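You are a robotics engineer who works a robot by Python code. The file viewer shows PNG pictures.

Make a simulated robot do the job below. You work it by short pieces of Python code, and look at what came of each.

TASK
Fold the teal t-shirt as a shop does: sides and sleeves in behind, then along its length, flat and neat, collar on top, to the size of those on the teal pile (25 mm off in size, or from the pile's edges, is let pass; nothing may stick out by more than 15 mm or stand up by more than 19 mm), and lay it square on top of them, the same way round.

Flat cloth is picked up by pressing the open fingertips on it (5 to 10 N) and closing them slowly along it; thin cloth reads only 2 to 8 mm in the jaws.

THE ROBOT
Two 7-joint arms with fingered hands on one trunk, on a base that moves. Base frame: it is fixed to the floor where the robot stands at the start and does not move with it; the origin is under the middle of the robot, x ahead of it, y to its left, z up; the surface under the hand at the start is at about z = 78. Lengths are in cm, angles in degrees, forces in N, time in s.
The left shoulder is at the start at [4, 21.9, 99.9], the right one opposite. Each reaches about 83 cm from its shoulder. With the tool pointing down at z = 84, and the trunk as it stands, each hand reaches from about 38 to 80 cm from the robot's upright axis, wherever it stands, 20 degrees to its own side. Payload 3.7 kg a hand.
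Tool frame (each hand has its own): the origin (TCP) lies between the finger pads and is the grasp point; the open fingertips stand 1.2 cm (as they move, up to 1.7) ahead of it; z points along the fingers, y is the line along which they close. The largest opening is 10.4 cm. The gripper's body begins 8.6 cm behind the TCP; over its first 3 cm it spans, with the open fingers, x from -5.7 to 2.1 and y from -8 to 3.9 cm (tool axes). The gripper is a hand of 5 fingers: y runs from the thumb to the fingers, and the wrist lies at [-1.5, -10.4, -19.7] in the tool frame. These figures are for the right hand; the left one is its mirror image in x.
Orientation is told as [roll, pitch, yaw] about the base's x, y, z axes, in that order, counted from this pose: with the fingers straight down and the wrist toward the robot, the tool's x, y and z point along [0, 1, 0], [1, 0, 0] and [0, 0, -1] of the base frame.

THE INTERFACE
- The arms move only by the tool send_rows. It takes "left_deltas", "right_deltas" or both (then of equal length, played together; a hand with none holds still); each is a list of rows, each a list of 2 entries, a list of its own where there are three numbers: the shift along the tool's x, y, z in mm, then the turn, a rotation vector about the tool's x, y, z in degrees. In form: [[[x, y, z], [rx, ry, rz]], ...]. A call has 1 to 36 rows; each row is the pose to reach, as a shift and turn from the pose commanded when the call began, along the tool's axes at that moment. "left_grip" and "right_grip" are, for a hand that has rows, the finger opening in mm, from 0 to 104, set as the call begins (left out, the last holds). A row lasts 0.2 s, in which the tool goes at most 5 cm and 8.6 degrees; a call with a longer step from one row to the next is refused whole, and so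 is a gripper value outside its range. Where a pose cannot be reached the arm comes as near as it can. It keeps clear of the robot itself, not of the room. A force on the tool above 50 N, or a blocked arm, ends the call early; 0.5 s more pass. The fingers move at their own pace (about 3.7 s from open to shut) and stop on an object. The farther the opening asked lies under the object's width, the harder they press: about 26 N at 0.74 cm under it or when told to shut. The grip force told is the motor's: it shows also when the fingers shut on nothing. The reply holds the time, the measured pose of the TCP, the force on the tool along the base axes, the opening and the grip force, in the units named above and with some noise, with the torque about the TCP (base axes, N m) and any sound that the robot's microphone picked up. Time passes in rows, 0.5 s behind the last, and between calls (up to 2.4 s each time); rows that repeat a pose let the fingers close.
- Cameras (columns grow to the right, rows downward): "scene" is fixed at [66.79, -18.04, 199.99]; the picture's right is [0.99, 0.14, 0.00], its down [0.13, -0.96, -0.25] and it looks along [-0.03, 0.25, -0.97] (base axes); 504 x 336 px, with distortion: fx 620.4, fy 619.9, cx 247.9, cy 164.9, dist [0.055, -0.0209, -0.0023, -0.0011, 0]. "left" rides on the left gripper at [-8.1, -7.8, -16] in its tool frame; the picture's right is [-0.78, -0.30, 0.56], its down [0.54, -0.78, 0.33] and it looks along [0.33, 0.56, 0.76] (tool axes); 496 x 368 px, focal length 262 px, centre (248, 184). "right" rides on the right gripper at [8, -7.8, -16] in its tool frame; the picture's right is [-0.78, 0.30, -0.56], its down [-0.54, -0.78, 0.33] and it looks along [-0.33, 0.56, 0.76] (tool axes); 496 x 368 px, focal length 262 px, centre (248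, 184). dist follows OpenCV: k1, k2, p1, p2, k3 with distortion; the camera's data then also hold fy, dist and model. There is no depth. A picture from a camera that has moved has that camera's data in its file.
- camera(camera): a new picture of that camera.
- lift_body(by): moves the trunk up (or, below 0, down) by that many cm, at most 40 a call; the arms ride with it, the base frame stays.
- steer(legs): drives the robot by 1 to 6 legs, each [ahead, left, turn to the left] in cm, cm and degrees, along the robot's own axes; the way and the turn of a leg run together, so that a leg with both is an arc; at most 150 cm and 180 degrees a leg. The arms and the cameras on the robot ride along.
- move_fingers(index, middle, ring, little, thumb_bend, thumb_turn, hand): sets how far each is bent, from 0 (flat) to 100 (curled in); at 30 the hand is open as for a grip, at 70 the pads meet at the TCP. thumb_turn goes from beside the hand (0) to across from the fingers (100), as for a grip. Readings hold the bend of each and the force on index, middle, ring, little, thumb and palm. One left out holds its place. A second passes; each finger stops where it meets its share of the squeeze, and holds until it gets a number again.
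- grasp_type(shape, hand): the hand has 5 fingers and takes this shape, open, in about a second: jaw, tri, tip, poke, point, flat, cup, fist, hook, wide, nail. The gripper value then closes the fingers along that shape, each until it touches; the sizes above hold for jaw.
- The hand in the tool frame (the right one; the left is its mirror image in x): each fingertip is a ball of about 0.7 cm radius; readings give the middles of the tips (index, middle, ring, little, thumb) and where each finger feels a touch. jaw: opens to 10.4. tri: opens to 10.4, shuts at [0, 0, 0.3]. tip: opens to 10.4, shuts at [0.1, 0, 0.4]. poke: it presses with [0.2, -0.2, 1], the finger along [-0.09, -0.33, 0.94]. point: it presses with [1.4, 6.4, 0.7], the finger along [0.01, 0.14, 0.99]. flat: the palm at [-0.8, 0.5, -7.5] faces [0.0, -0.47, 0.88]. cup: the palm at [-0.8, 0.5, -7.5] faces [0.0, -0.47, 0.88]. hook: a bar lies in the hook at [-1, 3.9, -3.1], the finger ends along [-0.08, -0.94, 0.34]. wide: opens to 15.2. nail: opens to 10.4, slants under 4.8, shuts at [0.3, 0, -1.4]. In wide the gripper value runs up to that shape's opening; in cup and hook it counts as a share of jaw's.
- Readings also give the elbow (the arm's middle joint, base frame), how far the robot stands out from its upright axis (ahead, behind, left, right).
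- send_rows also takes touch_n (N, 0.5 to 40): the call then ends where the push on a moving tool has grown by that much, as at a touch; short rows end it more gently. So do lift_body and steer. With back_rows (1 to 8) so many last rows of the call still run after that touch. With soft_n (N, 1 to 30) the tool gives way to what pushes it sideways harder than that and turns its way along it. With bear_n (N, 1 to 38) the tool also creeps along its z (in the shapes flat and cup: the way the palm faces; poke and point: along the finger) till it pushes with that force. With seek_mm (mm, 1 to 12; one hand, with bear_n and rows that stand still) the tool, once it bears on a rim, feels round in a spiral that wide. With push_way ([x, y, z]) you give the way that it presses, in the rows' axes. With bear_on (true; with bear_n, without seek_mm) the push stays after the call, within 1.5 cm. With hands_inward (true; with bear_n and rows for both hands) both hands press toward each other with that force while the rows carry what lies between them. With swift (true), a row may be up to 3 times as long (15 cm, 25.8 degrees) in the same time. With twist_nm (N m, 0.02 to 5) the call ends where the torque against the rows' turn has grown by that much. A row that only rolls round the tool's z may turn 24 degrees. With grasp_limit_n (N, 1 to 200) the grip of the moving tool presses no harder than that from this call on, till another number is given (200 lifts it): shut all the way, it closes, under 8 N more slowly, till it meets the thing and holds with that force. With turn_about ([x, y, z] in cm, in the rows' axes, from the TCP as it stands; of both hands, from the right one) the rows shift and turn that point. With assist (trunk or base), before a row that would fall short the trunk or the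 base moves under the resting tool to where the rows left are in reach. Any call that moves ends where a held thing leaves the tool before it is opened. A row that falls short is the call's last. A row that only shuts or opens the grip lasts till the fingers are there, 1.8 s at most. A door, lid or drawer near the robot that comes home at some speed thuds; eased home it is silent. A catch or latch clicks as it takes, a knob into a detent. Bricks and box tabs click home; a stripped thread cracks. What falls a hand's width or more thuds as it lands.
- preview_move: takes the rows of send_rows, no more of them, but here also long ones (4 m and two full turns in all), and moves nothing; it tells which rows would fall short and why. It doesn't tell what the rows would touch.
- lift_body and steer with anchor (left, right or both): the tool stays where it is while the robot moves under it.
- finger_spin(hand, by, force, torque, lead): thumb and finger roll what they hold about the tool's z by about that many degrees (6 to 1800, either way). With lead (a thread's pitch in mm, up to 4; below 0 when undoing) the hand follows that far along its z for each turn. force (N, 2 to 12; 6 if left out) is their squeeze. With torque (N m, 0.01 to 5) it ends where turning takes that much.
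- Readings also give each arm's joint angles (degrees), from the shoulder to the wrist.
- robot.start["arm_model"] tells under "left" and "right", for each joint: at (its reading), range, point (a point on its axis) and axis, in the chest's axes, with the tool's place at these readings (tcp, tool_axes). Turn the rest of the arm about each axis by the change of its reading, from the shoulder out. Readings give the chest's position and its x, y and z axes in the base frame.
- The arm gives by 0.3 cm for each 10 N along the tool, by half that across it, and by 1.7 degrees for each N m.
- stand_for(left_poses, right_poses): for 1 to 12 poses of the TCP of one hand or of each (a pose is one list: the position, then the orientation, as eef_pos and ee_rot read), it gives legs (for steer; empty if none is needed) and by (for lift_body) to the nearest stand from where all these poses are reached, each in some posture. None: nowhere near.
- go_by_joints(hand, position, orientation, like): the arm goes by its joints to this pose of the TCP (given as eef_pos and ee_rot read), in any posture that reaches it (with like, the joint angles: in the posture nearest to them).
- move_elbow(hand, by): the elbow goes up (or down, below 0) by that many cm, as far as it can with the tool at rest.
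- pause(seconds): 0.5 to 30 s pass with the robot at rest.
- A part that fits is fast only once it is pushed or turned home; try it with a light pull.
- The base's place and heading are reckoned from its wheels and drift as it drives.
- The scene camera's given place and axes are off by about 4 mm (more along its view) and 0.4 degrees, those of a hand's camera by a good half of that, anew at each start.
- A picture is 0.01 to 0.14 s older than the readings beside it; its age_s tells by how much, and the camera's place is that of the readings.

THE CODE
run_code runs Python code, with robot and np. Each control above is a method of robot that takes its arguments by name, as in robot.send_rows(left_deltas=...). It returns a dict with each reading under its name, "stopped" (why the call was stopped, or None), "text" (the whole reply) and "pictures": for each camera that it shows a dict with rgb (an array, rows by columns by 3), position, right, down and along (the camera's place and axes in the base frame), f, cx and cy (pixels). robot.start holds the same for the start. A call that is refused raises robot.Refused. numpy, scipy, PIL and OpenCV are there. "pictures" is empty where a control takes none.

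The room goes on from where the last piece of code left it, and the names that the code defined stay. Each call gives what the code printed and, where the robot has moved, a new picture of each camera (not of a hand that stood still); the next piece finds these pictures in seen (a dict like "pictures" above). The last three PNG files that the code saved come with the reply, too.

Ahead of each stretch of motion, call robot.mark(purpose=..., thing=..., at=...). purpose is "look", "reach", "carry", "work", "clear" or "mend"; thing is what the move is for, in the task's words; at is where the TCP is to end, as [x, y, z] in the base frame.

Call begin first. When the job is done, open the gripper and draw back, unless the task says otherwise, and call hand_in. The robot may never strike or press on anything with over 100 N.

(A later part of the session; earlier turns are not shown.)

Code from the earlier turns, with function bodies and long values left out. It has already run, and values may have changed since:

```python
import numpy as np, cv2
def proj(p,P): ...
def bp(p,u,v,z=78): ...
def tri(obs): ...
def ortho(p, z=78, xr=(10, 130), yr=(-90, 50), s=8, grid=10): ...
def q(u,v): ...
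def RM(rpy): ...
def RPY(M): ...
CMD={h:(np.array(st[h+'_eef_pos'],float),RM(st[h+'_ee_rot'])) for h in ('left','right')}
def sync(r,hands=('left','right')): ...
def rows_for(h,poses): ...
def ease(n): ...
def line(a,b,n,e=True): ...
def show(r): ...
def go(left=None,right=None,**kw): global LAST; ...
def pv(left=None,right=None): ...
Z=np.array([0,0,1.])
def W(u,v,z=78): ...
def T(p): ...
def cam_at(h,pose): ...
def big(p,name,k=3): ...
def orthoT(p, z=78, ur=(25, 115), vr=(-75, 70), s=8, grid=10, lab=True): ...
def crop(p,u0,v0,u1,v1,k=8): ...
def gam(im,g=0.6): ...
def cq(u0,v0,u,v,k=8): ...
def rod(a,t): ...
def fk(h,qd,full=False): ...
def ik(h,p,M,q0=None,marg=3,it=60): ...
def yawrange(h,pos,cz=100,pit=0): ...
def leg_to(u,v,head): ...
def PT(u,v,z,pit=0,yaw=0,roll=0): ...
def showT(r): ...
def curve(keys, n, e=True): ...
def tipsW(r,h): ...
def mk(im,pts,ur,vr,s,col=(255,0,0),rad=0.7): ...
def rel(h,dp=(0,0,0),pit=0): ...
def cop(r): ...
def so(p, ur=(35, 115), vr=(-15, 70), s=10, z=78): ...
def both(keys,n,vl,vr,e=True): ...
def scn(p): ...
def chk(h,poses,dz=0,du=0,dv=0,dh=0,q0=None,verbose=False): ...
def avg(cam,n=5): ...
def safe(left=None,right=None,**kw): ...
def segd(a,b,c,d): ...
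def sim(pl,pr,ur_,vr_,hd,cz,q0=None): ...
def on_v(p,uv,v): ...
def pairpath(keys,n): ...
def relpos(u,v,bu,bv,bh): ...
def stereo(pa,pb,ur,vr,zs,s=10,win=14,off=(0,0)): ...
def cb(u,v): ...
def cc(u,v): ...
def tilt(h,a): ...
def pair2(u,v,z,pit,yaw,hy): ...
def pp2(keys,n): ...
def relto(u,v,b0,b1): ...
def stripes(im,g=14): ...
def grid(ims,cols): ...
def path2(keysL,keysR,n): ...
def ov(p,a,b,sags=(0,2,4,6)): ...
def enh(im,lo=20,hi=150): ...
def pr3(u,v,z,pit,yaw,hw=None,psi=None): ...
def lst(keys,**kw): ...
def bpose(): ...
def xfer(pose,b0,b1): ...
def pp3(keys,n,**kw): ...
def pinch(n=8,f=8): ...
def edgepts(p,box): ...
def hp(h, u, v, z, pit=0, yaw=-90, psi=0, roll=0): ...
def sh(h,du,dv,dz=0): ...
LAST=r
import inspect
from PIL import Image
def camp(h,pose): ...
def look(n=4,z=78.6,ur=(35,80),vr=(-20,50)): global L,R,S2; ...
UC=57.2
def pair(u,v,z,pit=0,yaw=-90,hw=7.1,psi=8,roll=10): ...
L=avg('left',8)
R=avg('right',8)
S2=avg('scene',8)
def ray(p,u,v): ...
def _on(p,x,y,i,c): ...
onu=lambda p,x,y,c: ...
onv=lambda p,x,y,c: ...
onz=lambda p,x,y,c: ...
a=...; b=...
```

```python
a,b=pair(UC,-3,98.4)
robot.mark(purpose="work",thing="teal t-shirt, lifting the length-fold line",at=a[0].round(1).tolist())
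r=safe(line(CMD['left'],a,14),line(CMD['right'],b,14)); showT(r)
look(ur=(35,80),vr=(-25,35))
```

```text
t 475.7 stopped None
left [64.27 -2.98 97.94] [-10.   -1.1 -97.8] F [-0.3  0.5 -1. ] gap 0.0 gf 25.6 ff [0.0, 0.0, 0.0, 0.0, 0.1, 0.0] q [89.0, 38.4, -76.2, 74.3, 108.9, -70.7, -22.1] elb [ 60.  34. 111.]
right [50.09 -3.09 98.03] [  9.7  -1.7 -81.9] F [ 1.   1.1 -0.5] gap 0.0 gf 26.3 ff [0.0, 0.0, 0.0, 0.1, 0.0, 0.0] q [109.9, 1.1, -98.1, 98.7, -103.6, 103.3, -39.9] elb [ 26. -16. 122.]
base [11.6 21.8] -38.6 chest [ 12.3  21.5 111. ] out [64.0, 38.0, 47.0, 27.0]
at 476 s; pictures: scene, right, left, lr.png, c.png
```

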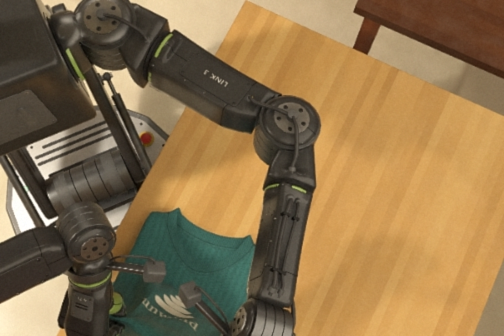

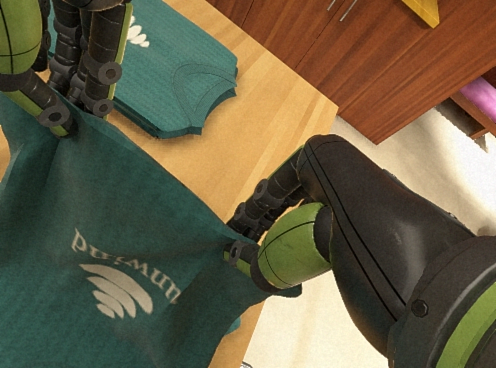

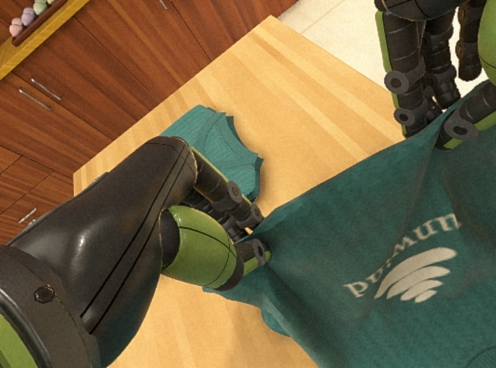

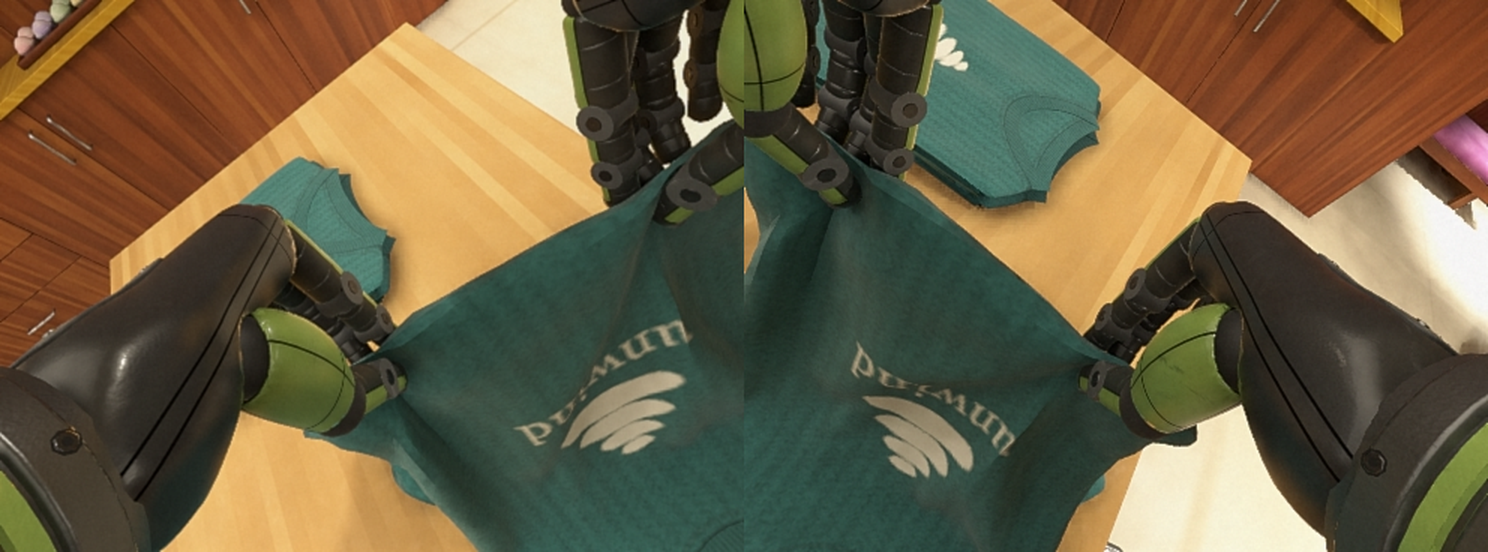

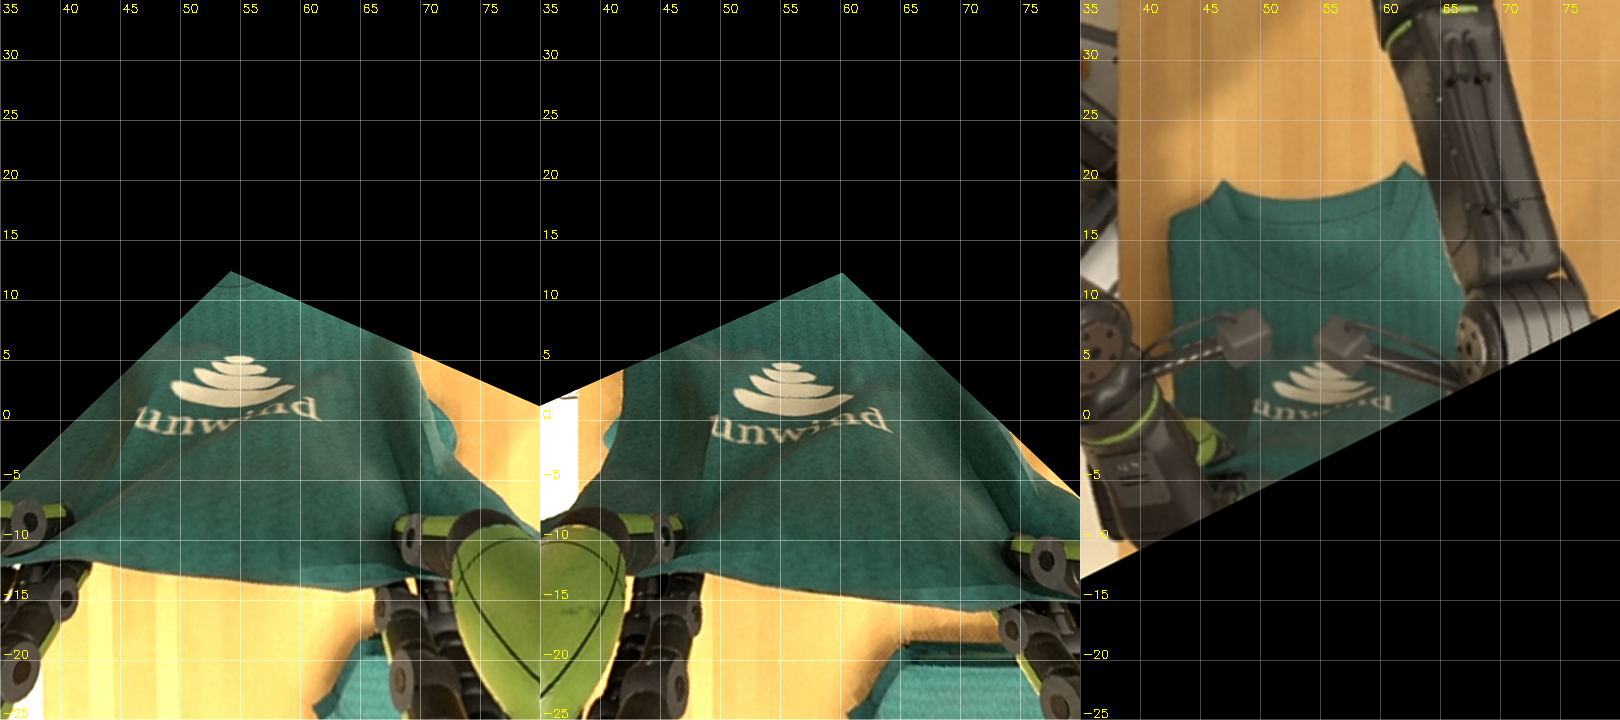

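```python
S30,L30,R30=S2,L,R
robot.mark(purpose="work",thing="teal t-shirt, lifting the length-fold line",at=W(64.3,-3,104).round(1).tolist())
r=robot.lift_body(by=6); LAST=r; sync(r); showT(r)
look(ur=(35,80),vr=(-25,35))
Image.fromarray(enh(crop(S2,80,180,330,336,5),10,200)).save('a.png')
```

```text
t 477.6 stopped None
left [ 64.33  -2.96 103.83] [-10.   -1.  -97.9] F [ 0.1 -0.1 -1. ] gap 0.0 gf 25.6 ff [0.0, 0.0, 0.1, 0.1, 0.0, 0.1] q [88.9, 38.6, -76.5, 74.6, 109.0, -70.5, -22.2] elb [ 60.  34. 117.]
right [ 50.09  -3.08 103.97] [  9.7  -1.7 -81.9] F [ 1.4  1.  -0.5] gap 0.0 gf 26.0 ff [0.0, 0.0, 0.1, 0.0, 0.1, 0.0] q [110.0, 1.1, -98.3, 98.9, -103.5, 103.2, -39.6] elb [ 26. -16. 128.]
base [11.6 21.8] -38.6 chest [ 12.3  21.4 117. ] out [64.0, 34.0, 48.0, 27.0]
at 478 s; pictures: scene, right, left, lr.png, c.png, a.png
```

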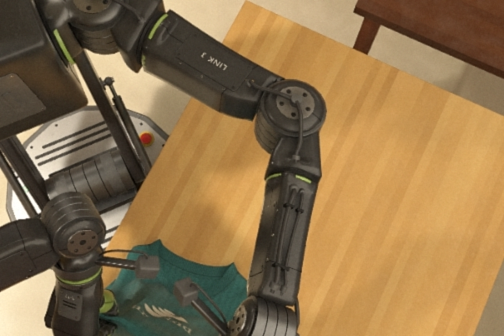

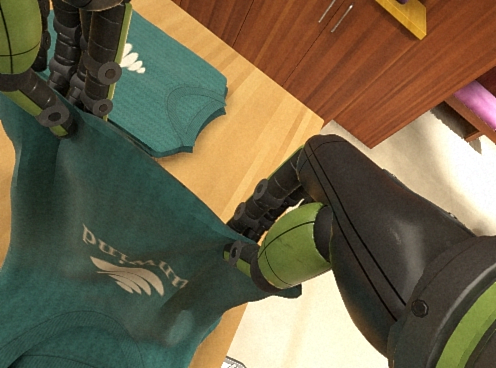

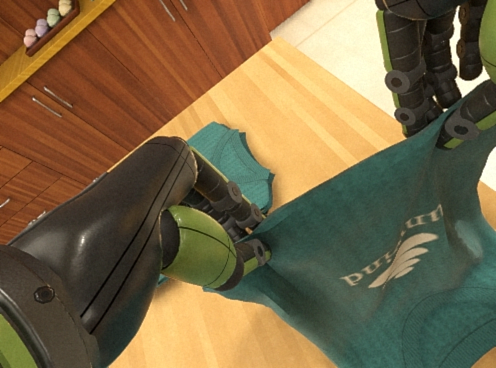

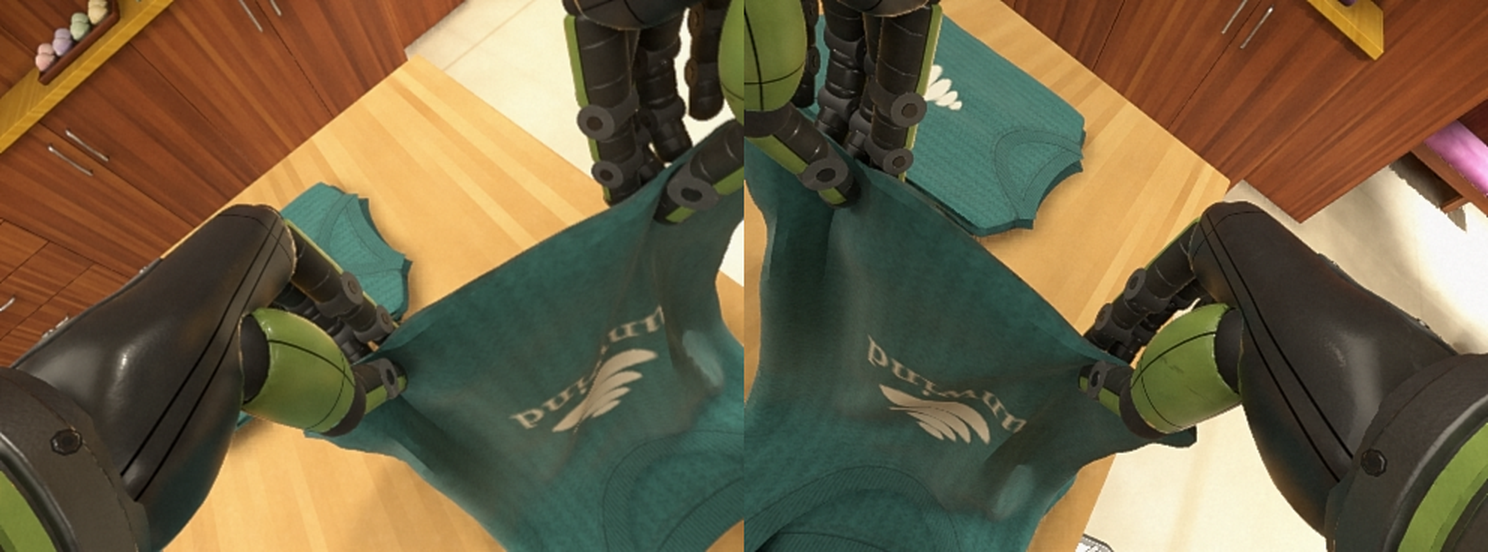

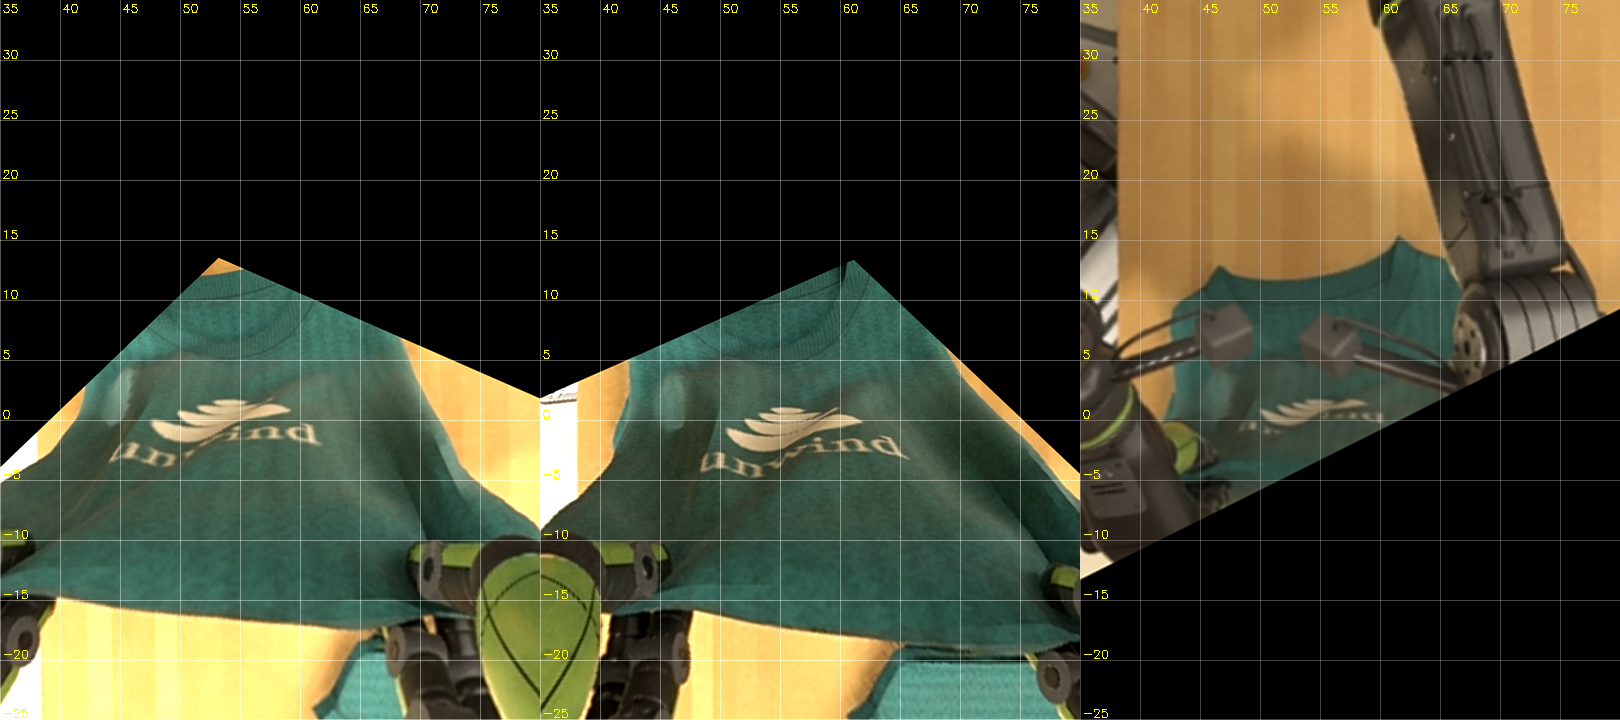

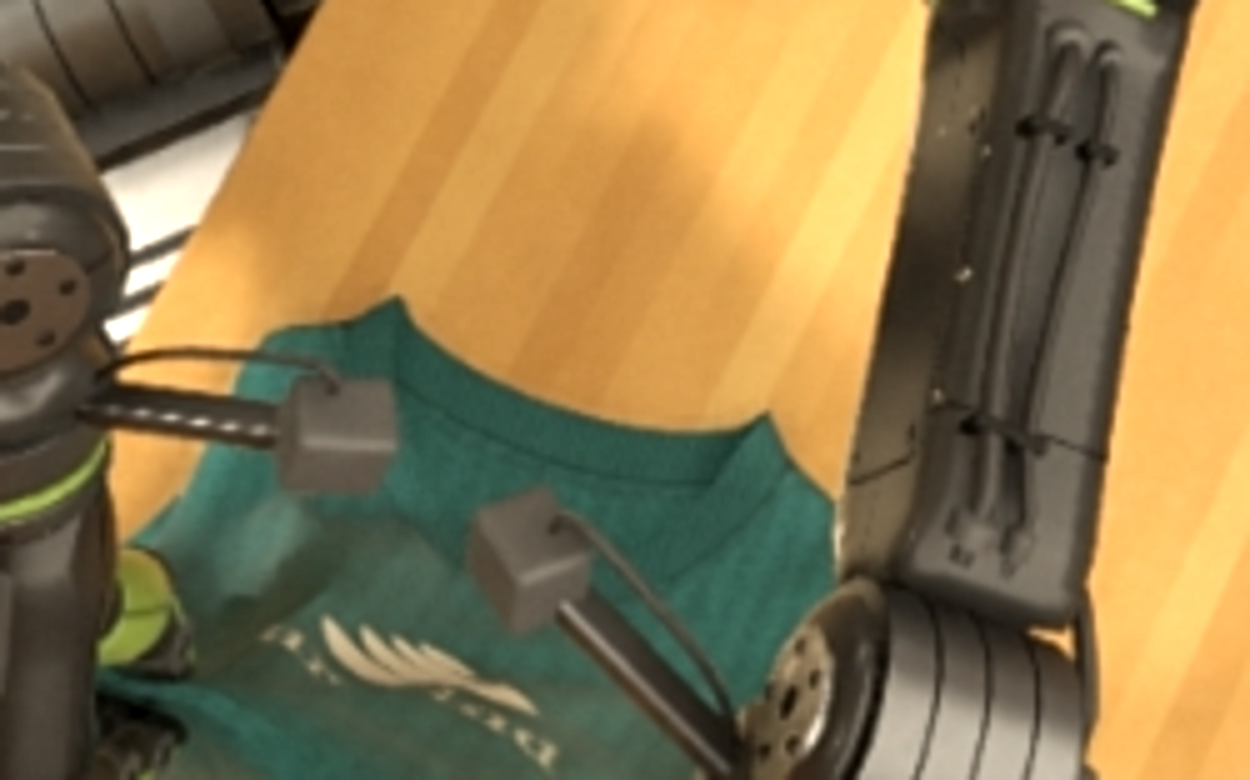

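```python
L=avg('left',8); R=avg('right',8); S2=avg('scene',8)
S31,L31,R31=S2,L,R
def cg(p,x0,y0,x1,y1,k=8,lo=10,hi=170):
    im=np.ascontiguousarray(enh(crop(p,x0,y0,x1,y1,k),lo,hi))
    for x in range((x0//10+1)*10,x1,10):
        c=int((x-x0+0.5)*k); cv2.line(im,(c,0),(c,8),(255,255,0),1); cv2.putText(im,str(x),(c-12,20),0,0.4,(255,255,0),1)
    for y in range((y0//10+1)*10,y1,10):
        c=int((y-y0+0.5)*k); cv2.line(im,(0,c),(8,c),(255,255,0),1); cv2.putText(im,str(y),(10,c+4),0,0.4,(255,255,0),1)
    return im
Image.fromarray(np.hstack([cg(L,330,195,455,300,7),cg(R,72,215,197,320,7)])).save('a.png')
Image.fromarray(np.hstack([cg(L30,335,200,470,310,6),cg(R30,62,215,197,325,6)])).save('b.png')
Image.fromarray(np.hstack([enh(crop(L,200,60,496,368,3),10,110),enh(crop(R,0,60,296,368,3),10,110)])).save('c.png')
```

```text
at 478 s; pictures: a.png, b.png, c.png
```

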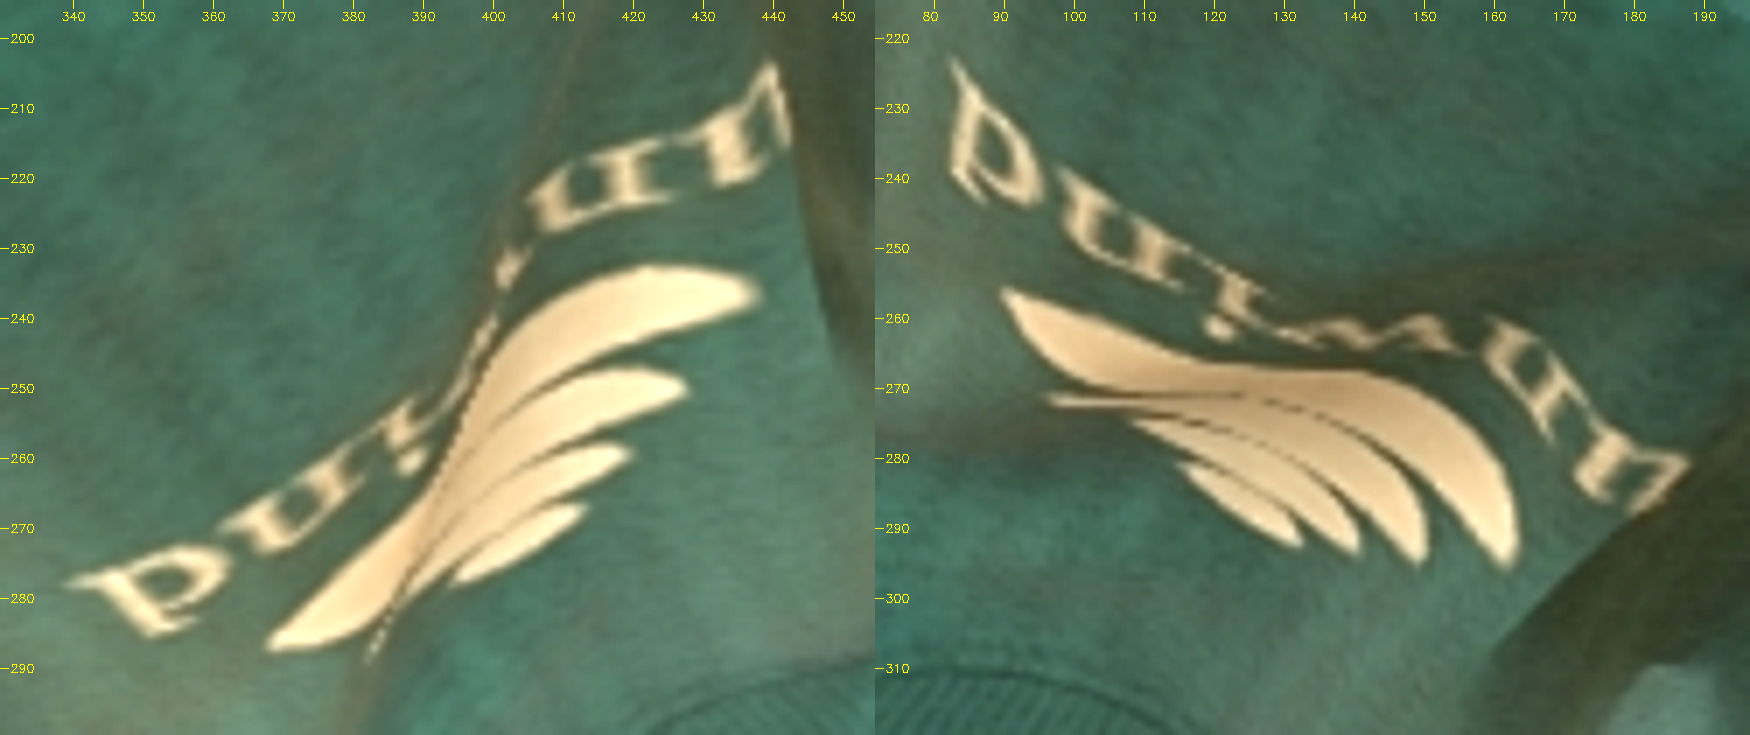

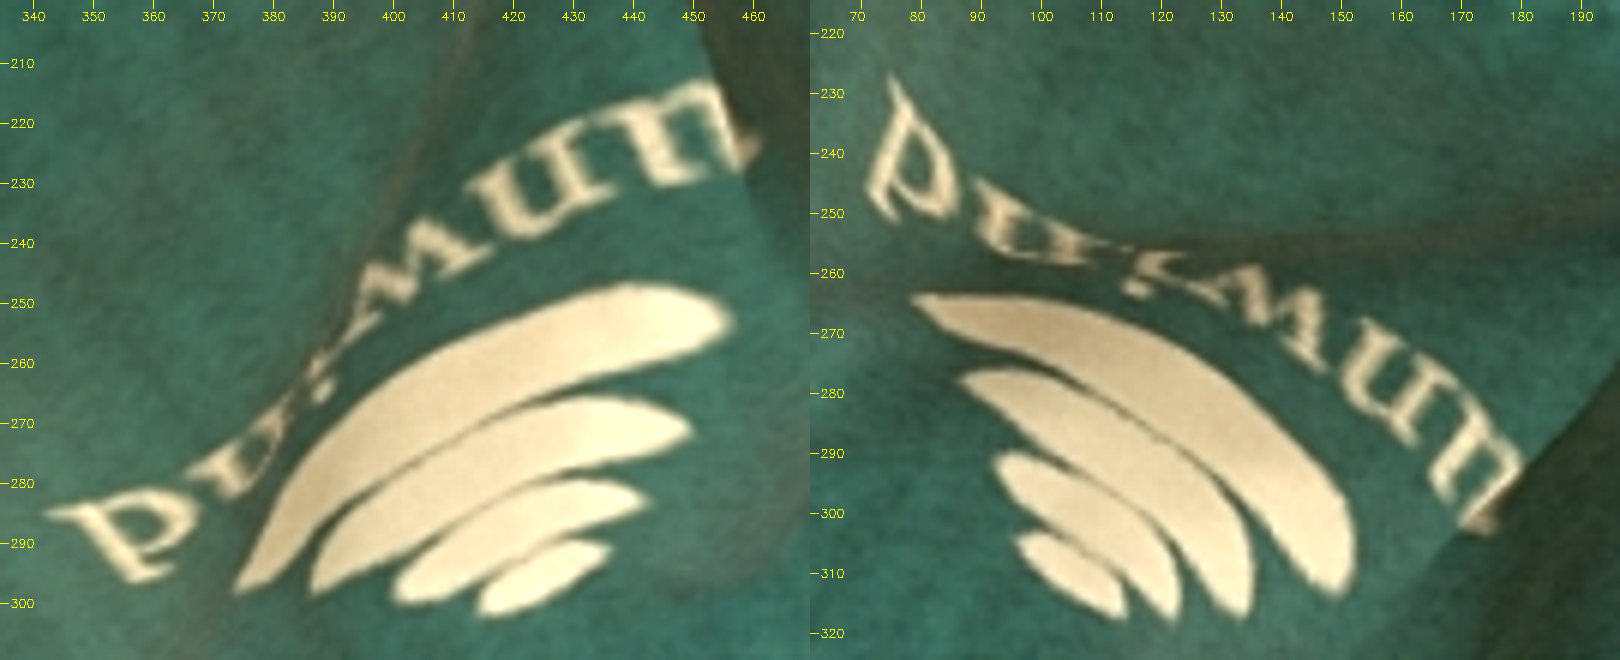

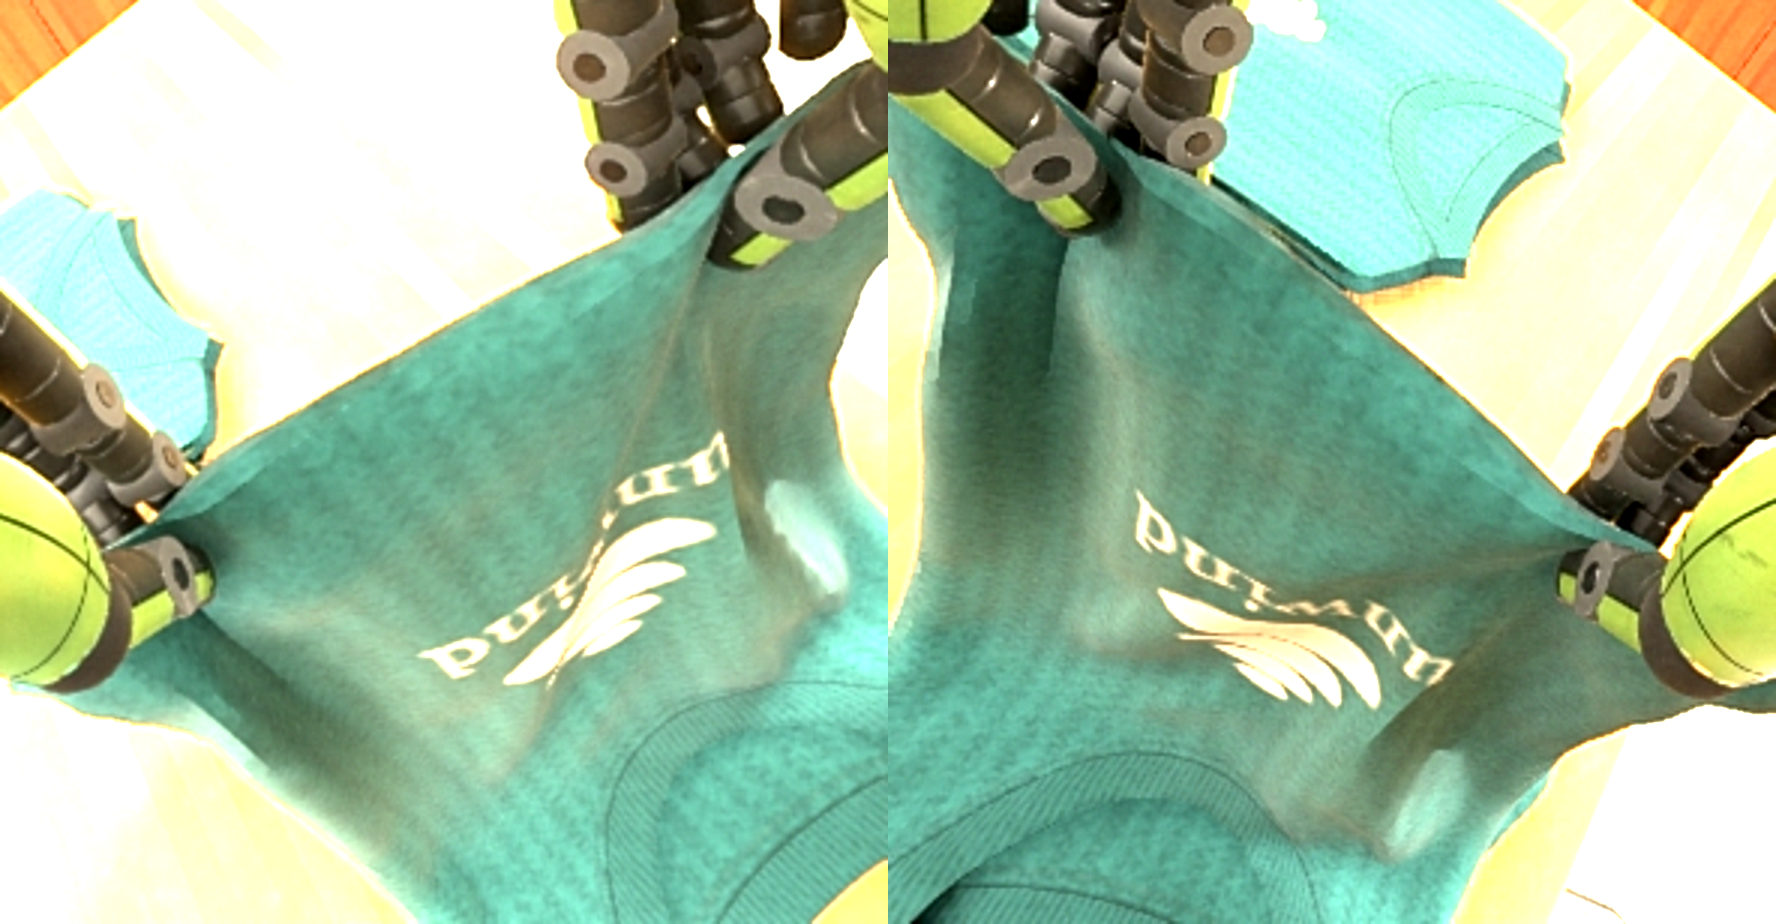

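```python
F={'d foot':((339,278),(82.5,223)),'d top':((352,285),(86.5,243)),'i dot':((388.5,260.5),(121,261.5)),'u foot':((440,203.5),(188,280.5)),
'big far':((368,286.5),(90,256)),'big near':((438,237),(161.5,296)),'2nd near':((427.5,250),(149,295)),'3rd near':((420,259.5),(140.5,293.5)),'top near':((413,267.5),(132.5,292.5)),'top far':((394.5,277.5),(115,281))}
for k,(a,b) in F.items():
    X,e=tri([(L,*a),(R,*b)]); print(k,T(X).round(1),e)
print('before')
F={'d foot':((342,285),(75,227)),'i dot':((388,264),(116,262.5)),'u foot':((451,213),(180,291)),
'big far':((373.5,298.5),(78.5,264.5)),'big near':((456.5,253),(149,314)),'2nd far':((386.5,299),(86.5,278)),'2nd near':((450,271),(133,317)),'top near':((436,291),(114,317)),'top far':((414.5,301),(96,304.5))}
for k,(a,b) in F.items():
    X,e=tri([(L30,*a),(R30,*b)]); print(k,T(X).round(1),e)
for h in ('left','right'):
    t=tipsW(LAST,h); print(h,T(t[0]).round(1),T(t[1]).round(1),T(t[4]).round(1))
```

```text
d foot [61.2  0.7 95.1] [array([-1.7, -3.2]), array([-3. ,  2.5])]
d top [60.6  1.1 91.1] [array([-1.5, -2.7]), array([-2.4,  2.2])]
i dot [56.6  1.4 93.7] [array([-1.7, -2.8]), array([-2.3,  2.4])]
u foot [50.7  0.2 96. ] [array([-1.6, -2.1]), array([-1.5,  1.9])]
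big far [59.4  2.  91.7] [array([-1.7, -3. ]), array([-2.6,  2.4])]
big near [51.6  1.7 92.2] [array([-1.3, -1.7]), array([-1.2,  1.6])]
2nd near [52.6  1.9 90.1] [array([-1.3, -1.7]), array([-1.3,  1.6])]
3rd near [53.4  2.  88.4] [array([-1.6, -2.2]), array([-1.7,  2. ])]
top near [54.2  2.2 86.7] [array([-1.5, -2.2]), array([-1.7,  2. ])]
top far [56.4  2.1 87.2] [array([-1.4, -2.1]), array([-1.7,  1.8])]
before
d foot [61.3  1.4 89.7] [array([-1.8, -3.5]), array([-3.3,  2.7])]
i dot [56.9  1.7 88.2] [array([-1.6, -2.5]), array([-2.1,  2.1])]
u foot [51.   1.4 90.8] [array([-1.6, -2. ]), array([-1.4,  1.9])]
big far [59.7  3.2 86. ] [array([-1.7, -3.1]), array([-2.8,  2.5])]
big near [51.9  3.6 87.4] [array([-1.5, -1.8]), array([-1.3,  1.7])]
2nd far [58.7  3.6 84. ] [array([-1.8, -3.1]), array([-2.7,  2.6])]
2nd near [52.9  4.4 85.7] [array([-1.8, -2.2]), array([-1.7,  2.1])]
top near [54.3  5.  82.4] [array([-1.8, -2.5]), array([-2. ,  2.3])]
top far [56.5  4.9 82.2] [array([-1.5, -2.3]), array([-1.9,  2. ])]
left [ 63.6  -3.  103.6] [ 65.4  -3.3 103. ] [ 64.4  -1.4 103.5]
right [ 50.7  -2.9 103.7] [ 49.1  -3.2 103.6] [ 49.9  -1.3 103.7]
at 478 s; pictures: none, as the robot has not moved
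```

```python
a,b=pair(UC,-3,107)
a=(a[0]+Z*0.75,a[1]); b=(b[0]-Z*0.15,b[1])
robot.mark(purpose="work",thing="teal t-shirt, lifting the length-fold line",at=a[0].round(1).tolist())
r=safe(line(CMD['left'],a,6),line(CMD['right'],b,6)); showT(r)
look(n=6,ur=(35,80),vr=(-25,35))
Image.fromarray(enh(crop(S2,80,180,330,336,5),10,200)).save('a.png')
S32,L32,R32=S2,L,R
```

```text
t 480.5 stopped None
left [ 64.2   -3.02 107.87] [ -9.7  -1.5 -97.9] F [-0.1  0.5 -1.4] gap 0.0 gf 26.3 ff [0.0, 0.0, 0.1, 0.1, 0.1, 0.0] q [92.6, 37.6, -74.9, 73.1, 109.9, -74.1, -20.7] elb [ 60.  34. 119.]
right [ 49.97  -3.   106.94] [ 10.2  -1.5 -82.4] F [ 1.1  0.8 -0.2] gap 0.0 gf 25.7 ff [0.1, 0.1, 0.0, 0.0, 0.0, 0.0] q [115.5, 1.2, -98.3, 97.9, -98.5, 102.0, -40.8] elb [ 25. -15. 130.]
base [11.6 21.8] -38.6 chest [ 12.3  21.4 117. ] out [64.0, 34.0, 47.0, 27.0]
at 483 s; pictures: scene, right, left, lr.png, c.png, a.png
```

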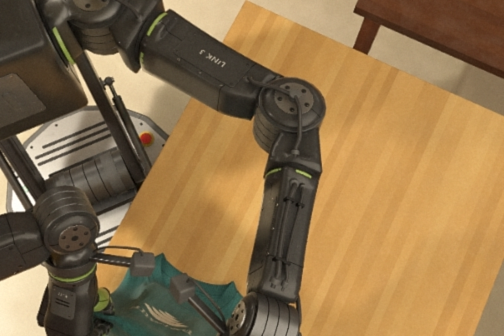

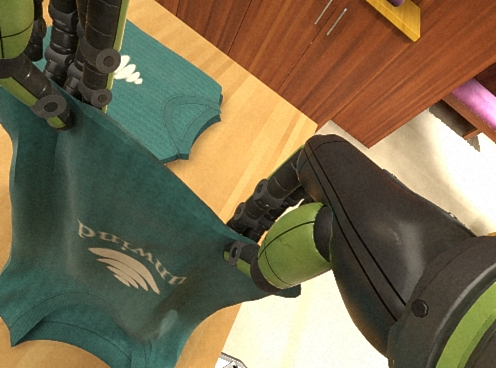

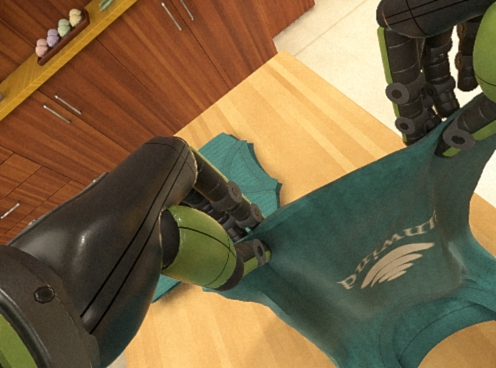

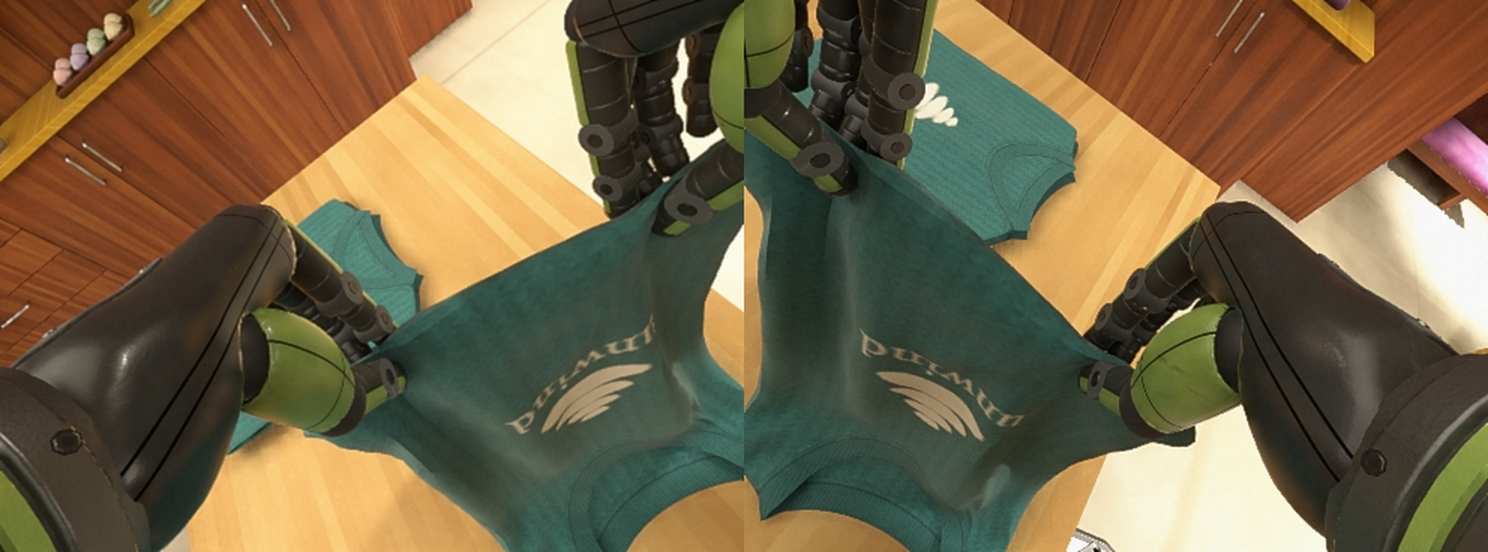

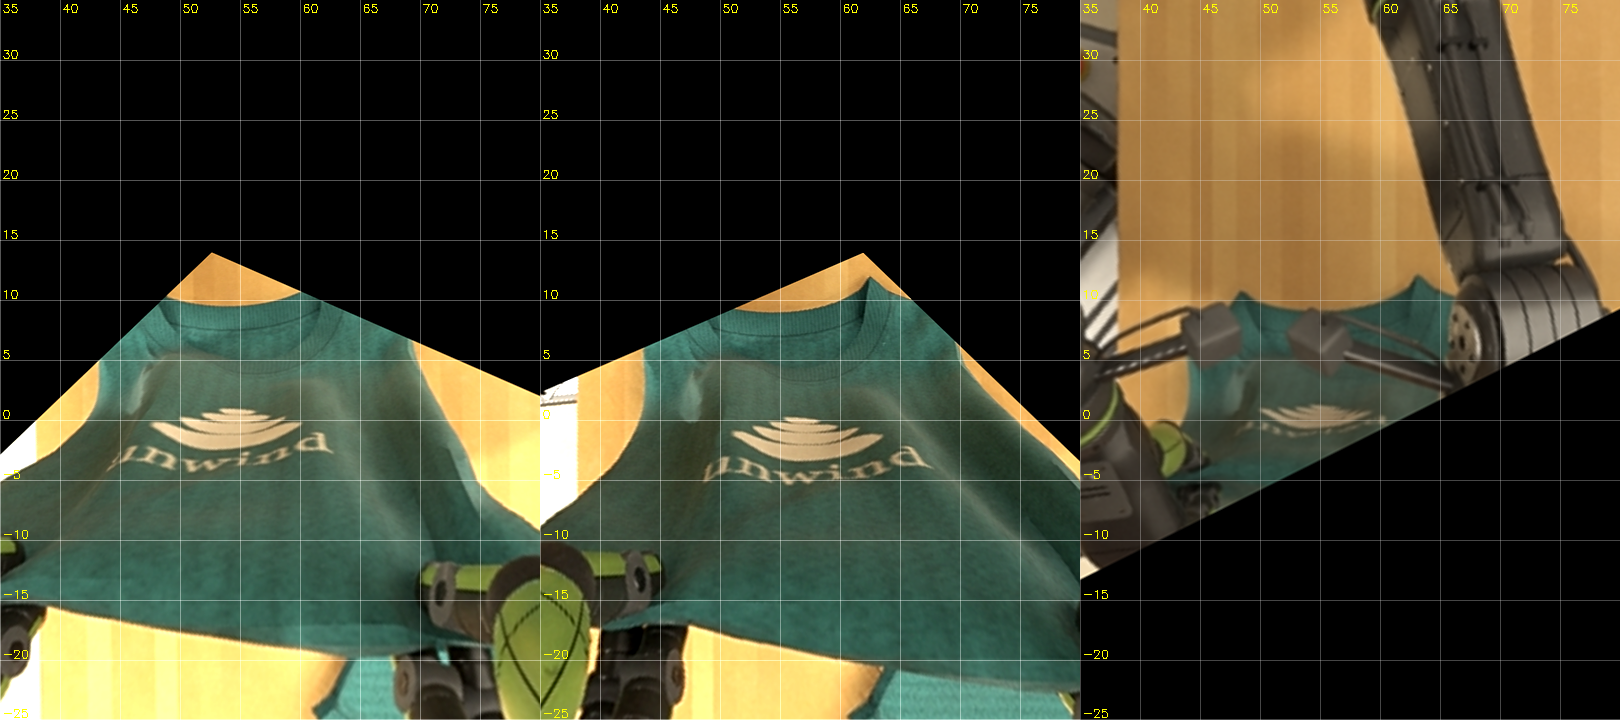

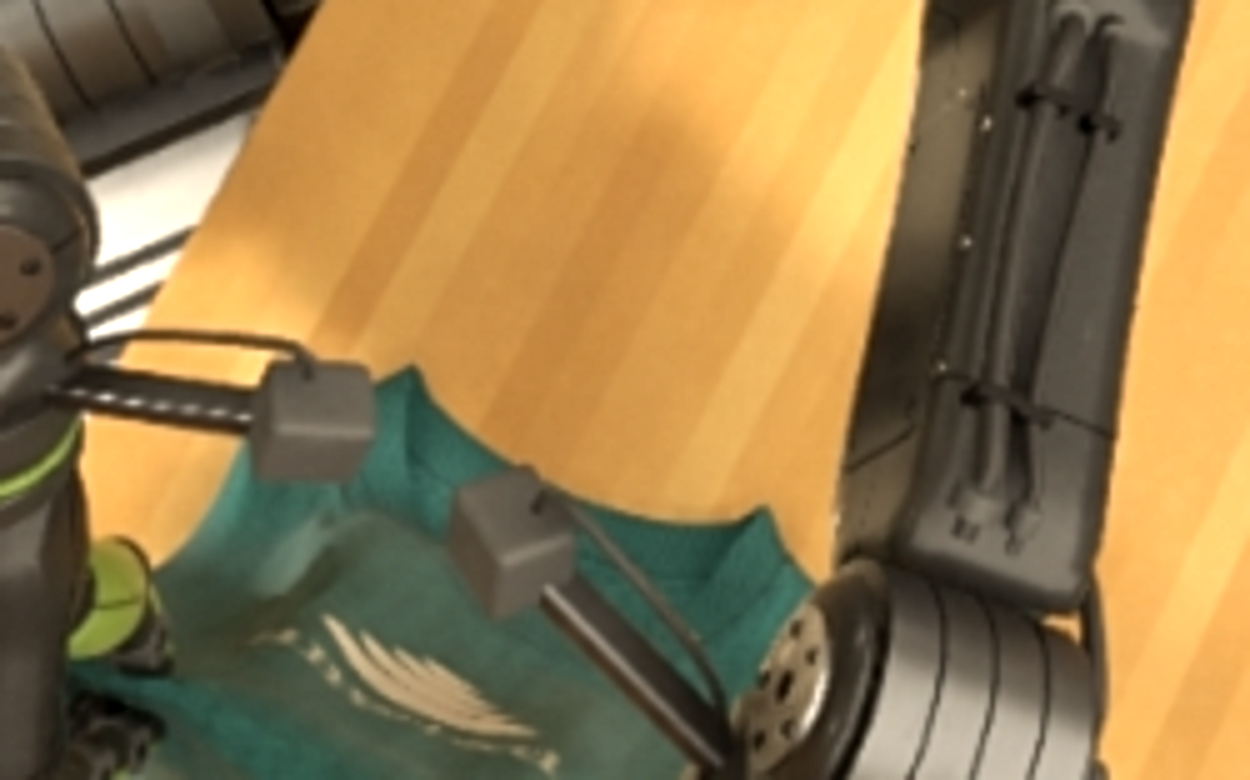

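```python
robot.mark(purpose="carry",thing="teal t-shirt",at=W(64.2,-3,111.3).round(1).tolist())
r=robot.lift_body(by=3.5); LAST=r; sync(r); showT(r)
look(n=6,ur=(35,80),vr=(-25,35))
Image.fromarray(enh(crop(S2,80,180,330,336,5),10,200)).save('a.png')
S33,L33,R33=S2,L,R
```

```text
t 483.9 stopped None
left [ 64.23  -3.03 111.32] [ -9.7  -1.5 -97.9] F [-0.1  0.6 -0.8] gap 0.0 gf 26.4 ff [0.1, 0.1, 0.0, 0.0, 0.0, 0.1] q [92.7, 37.8, -75.2, 73.4, 110.1, -73.8, -20.7] elb [ 60.  34. 122.]
right [ 50.02  -3.04 110.39] [ 10.1  -1.5 -82.4] F [ 1.3  0.6 -0.3] gap 0.0 gf 25.7 ff [0.0, 0.0, 0.0, 0.0, 0.0, 0.1] q [115.3, 1.2, -98.4, 98.0, -98.7, 102.0, -40.6] elb [ 25. -15. 134.]
base [11.6 21.8] -38.6 chest [ 12.4  21.4 120.6] out [64.0, 31.0, 47.0, 27.0]
at 485 s; pictures: scene, right, left, lr.png, c.png, a.png
```

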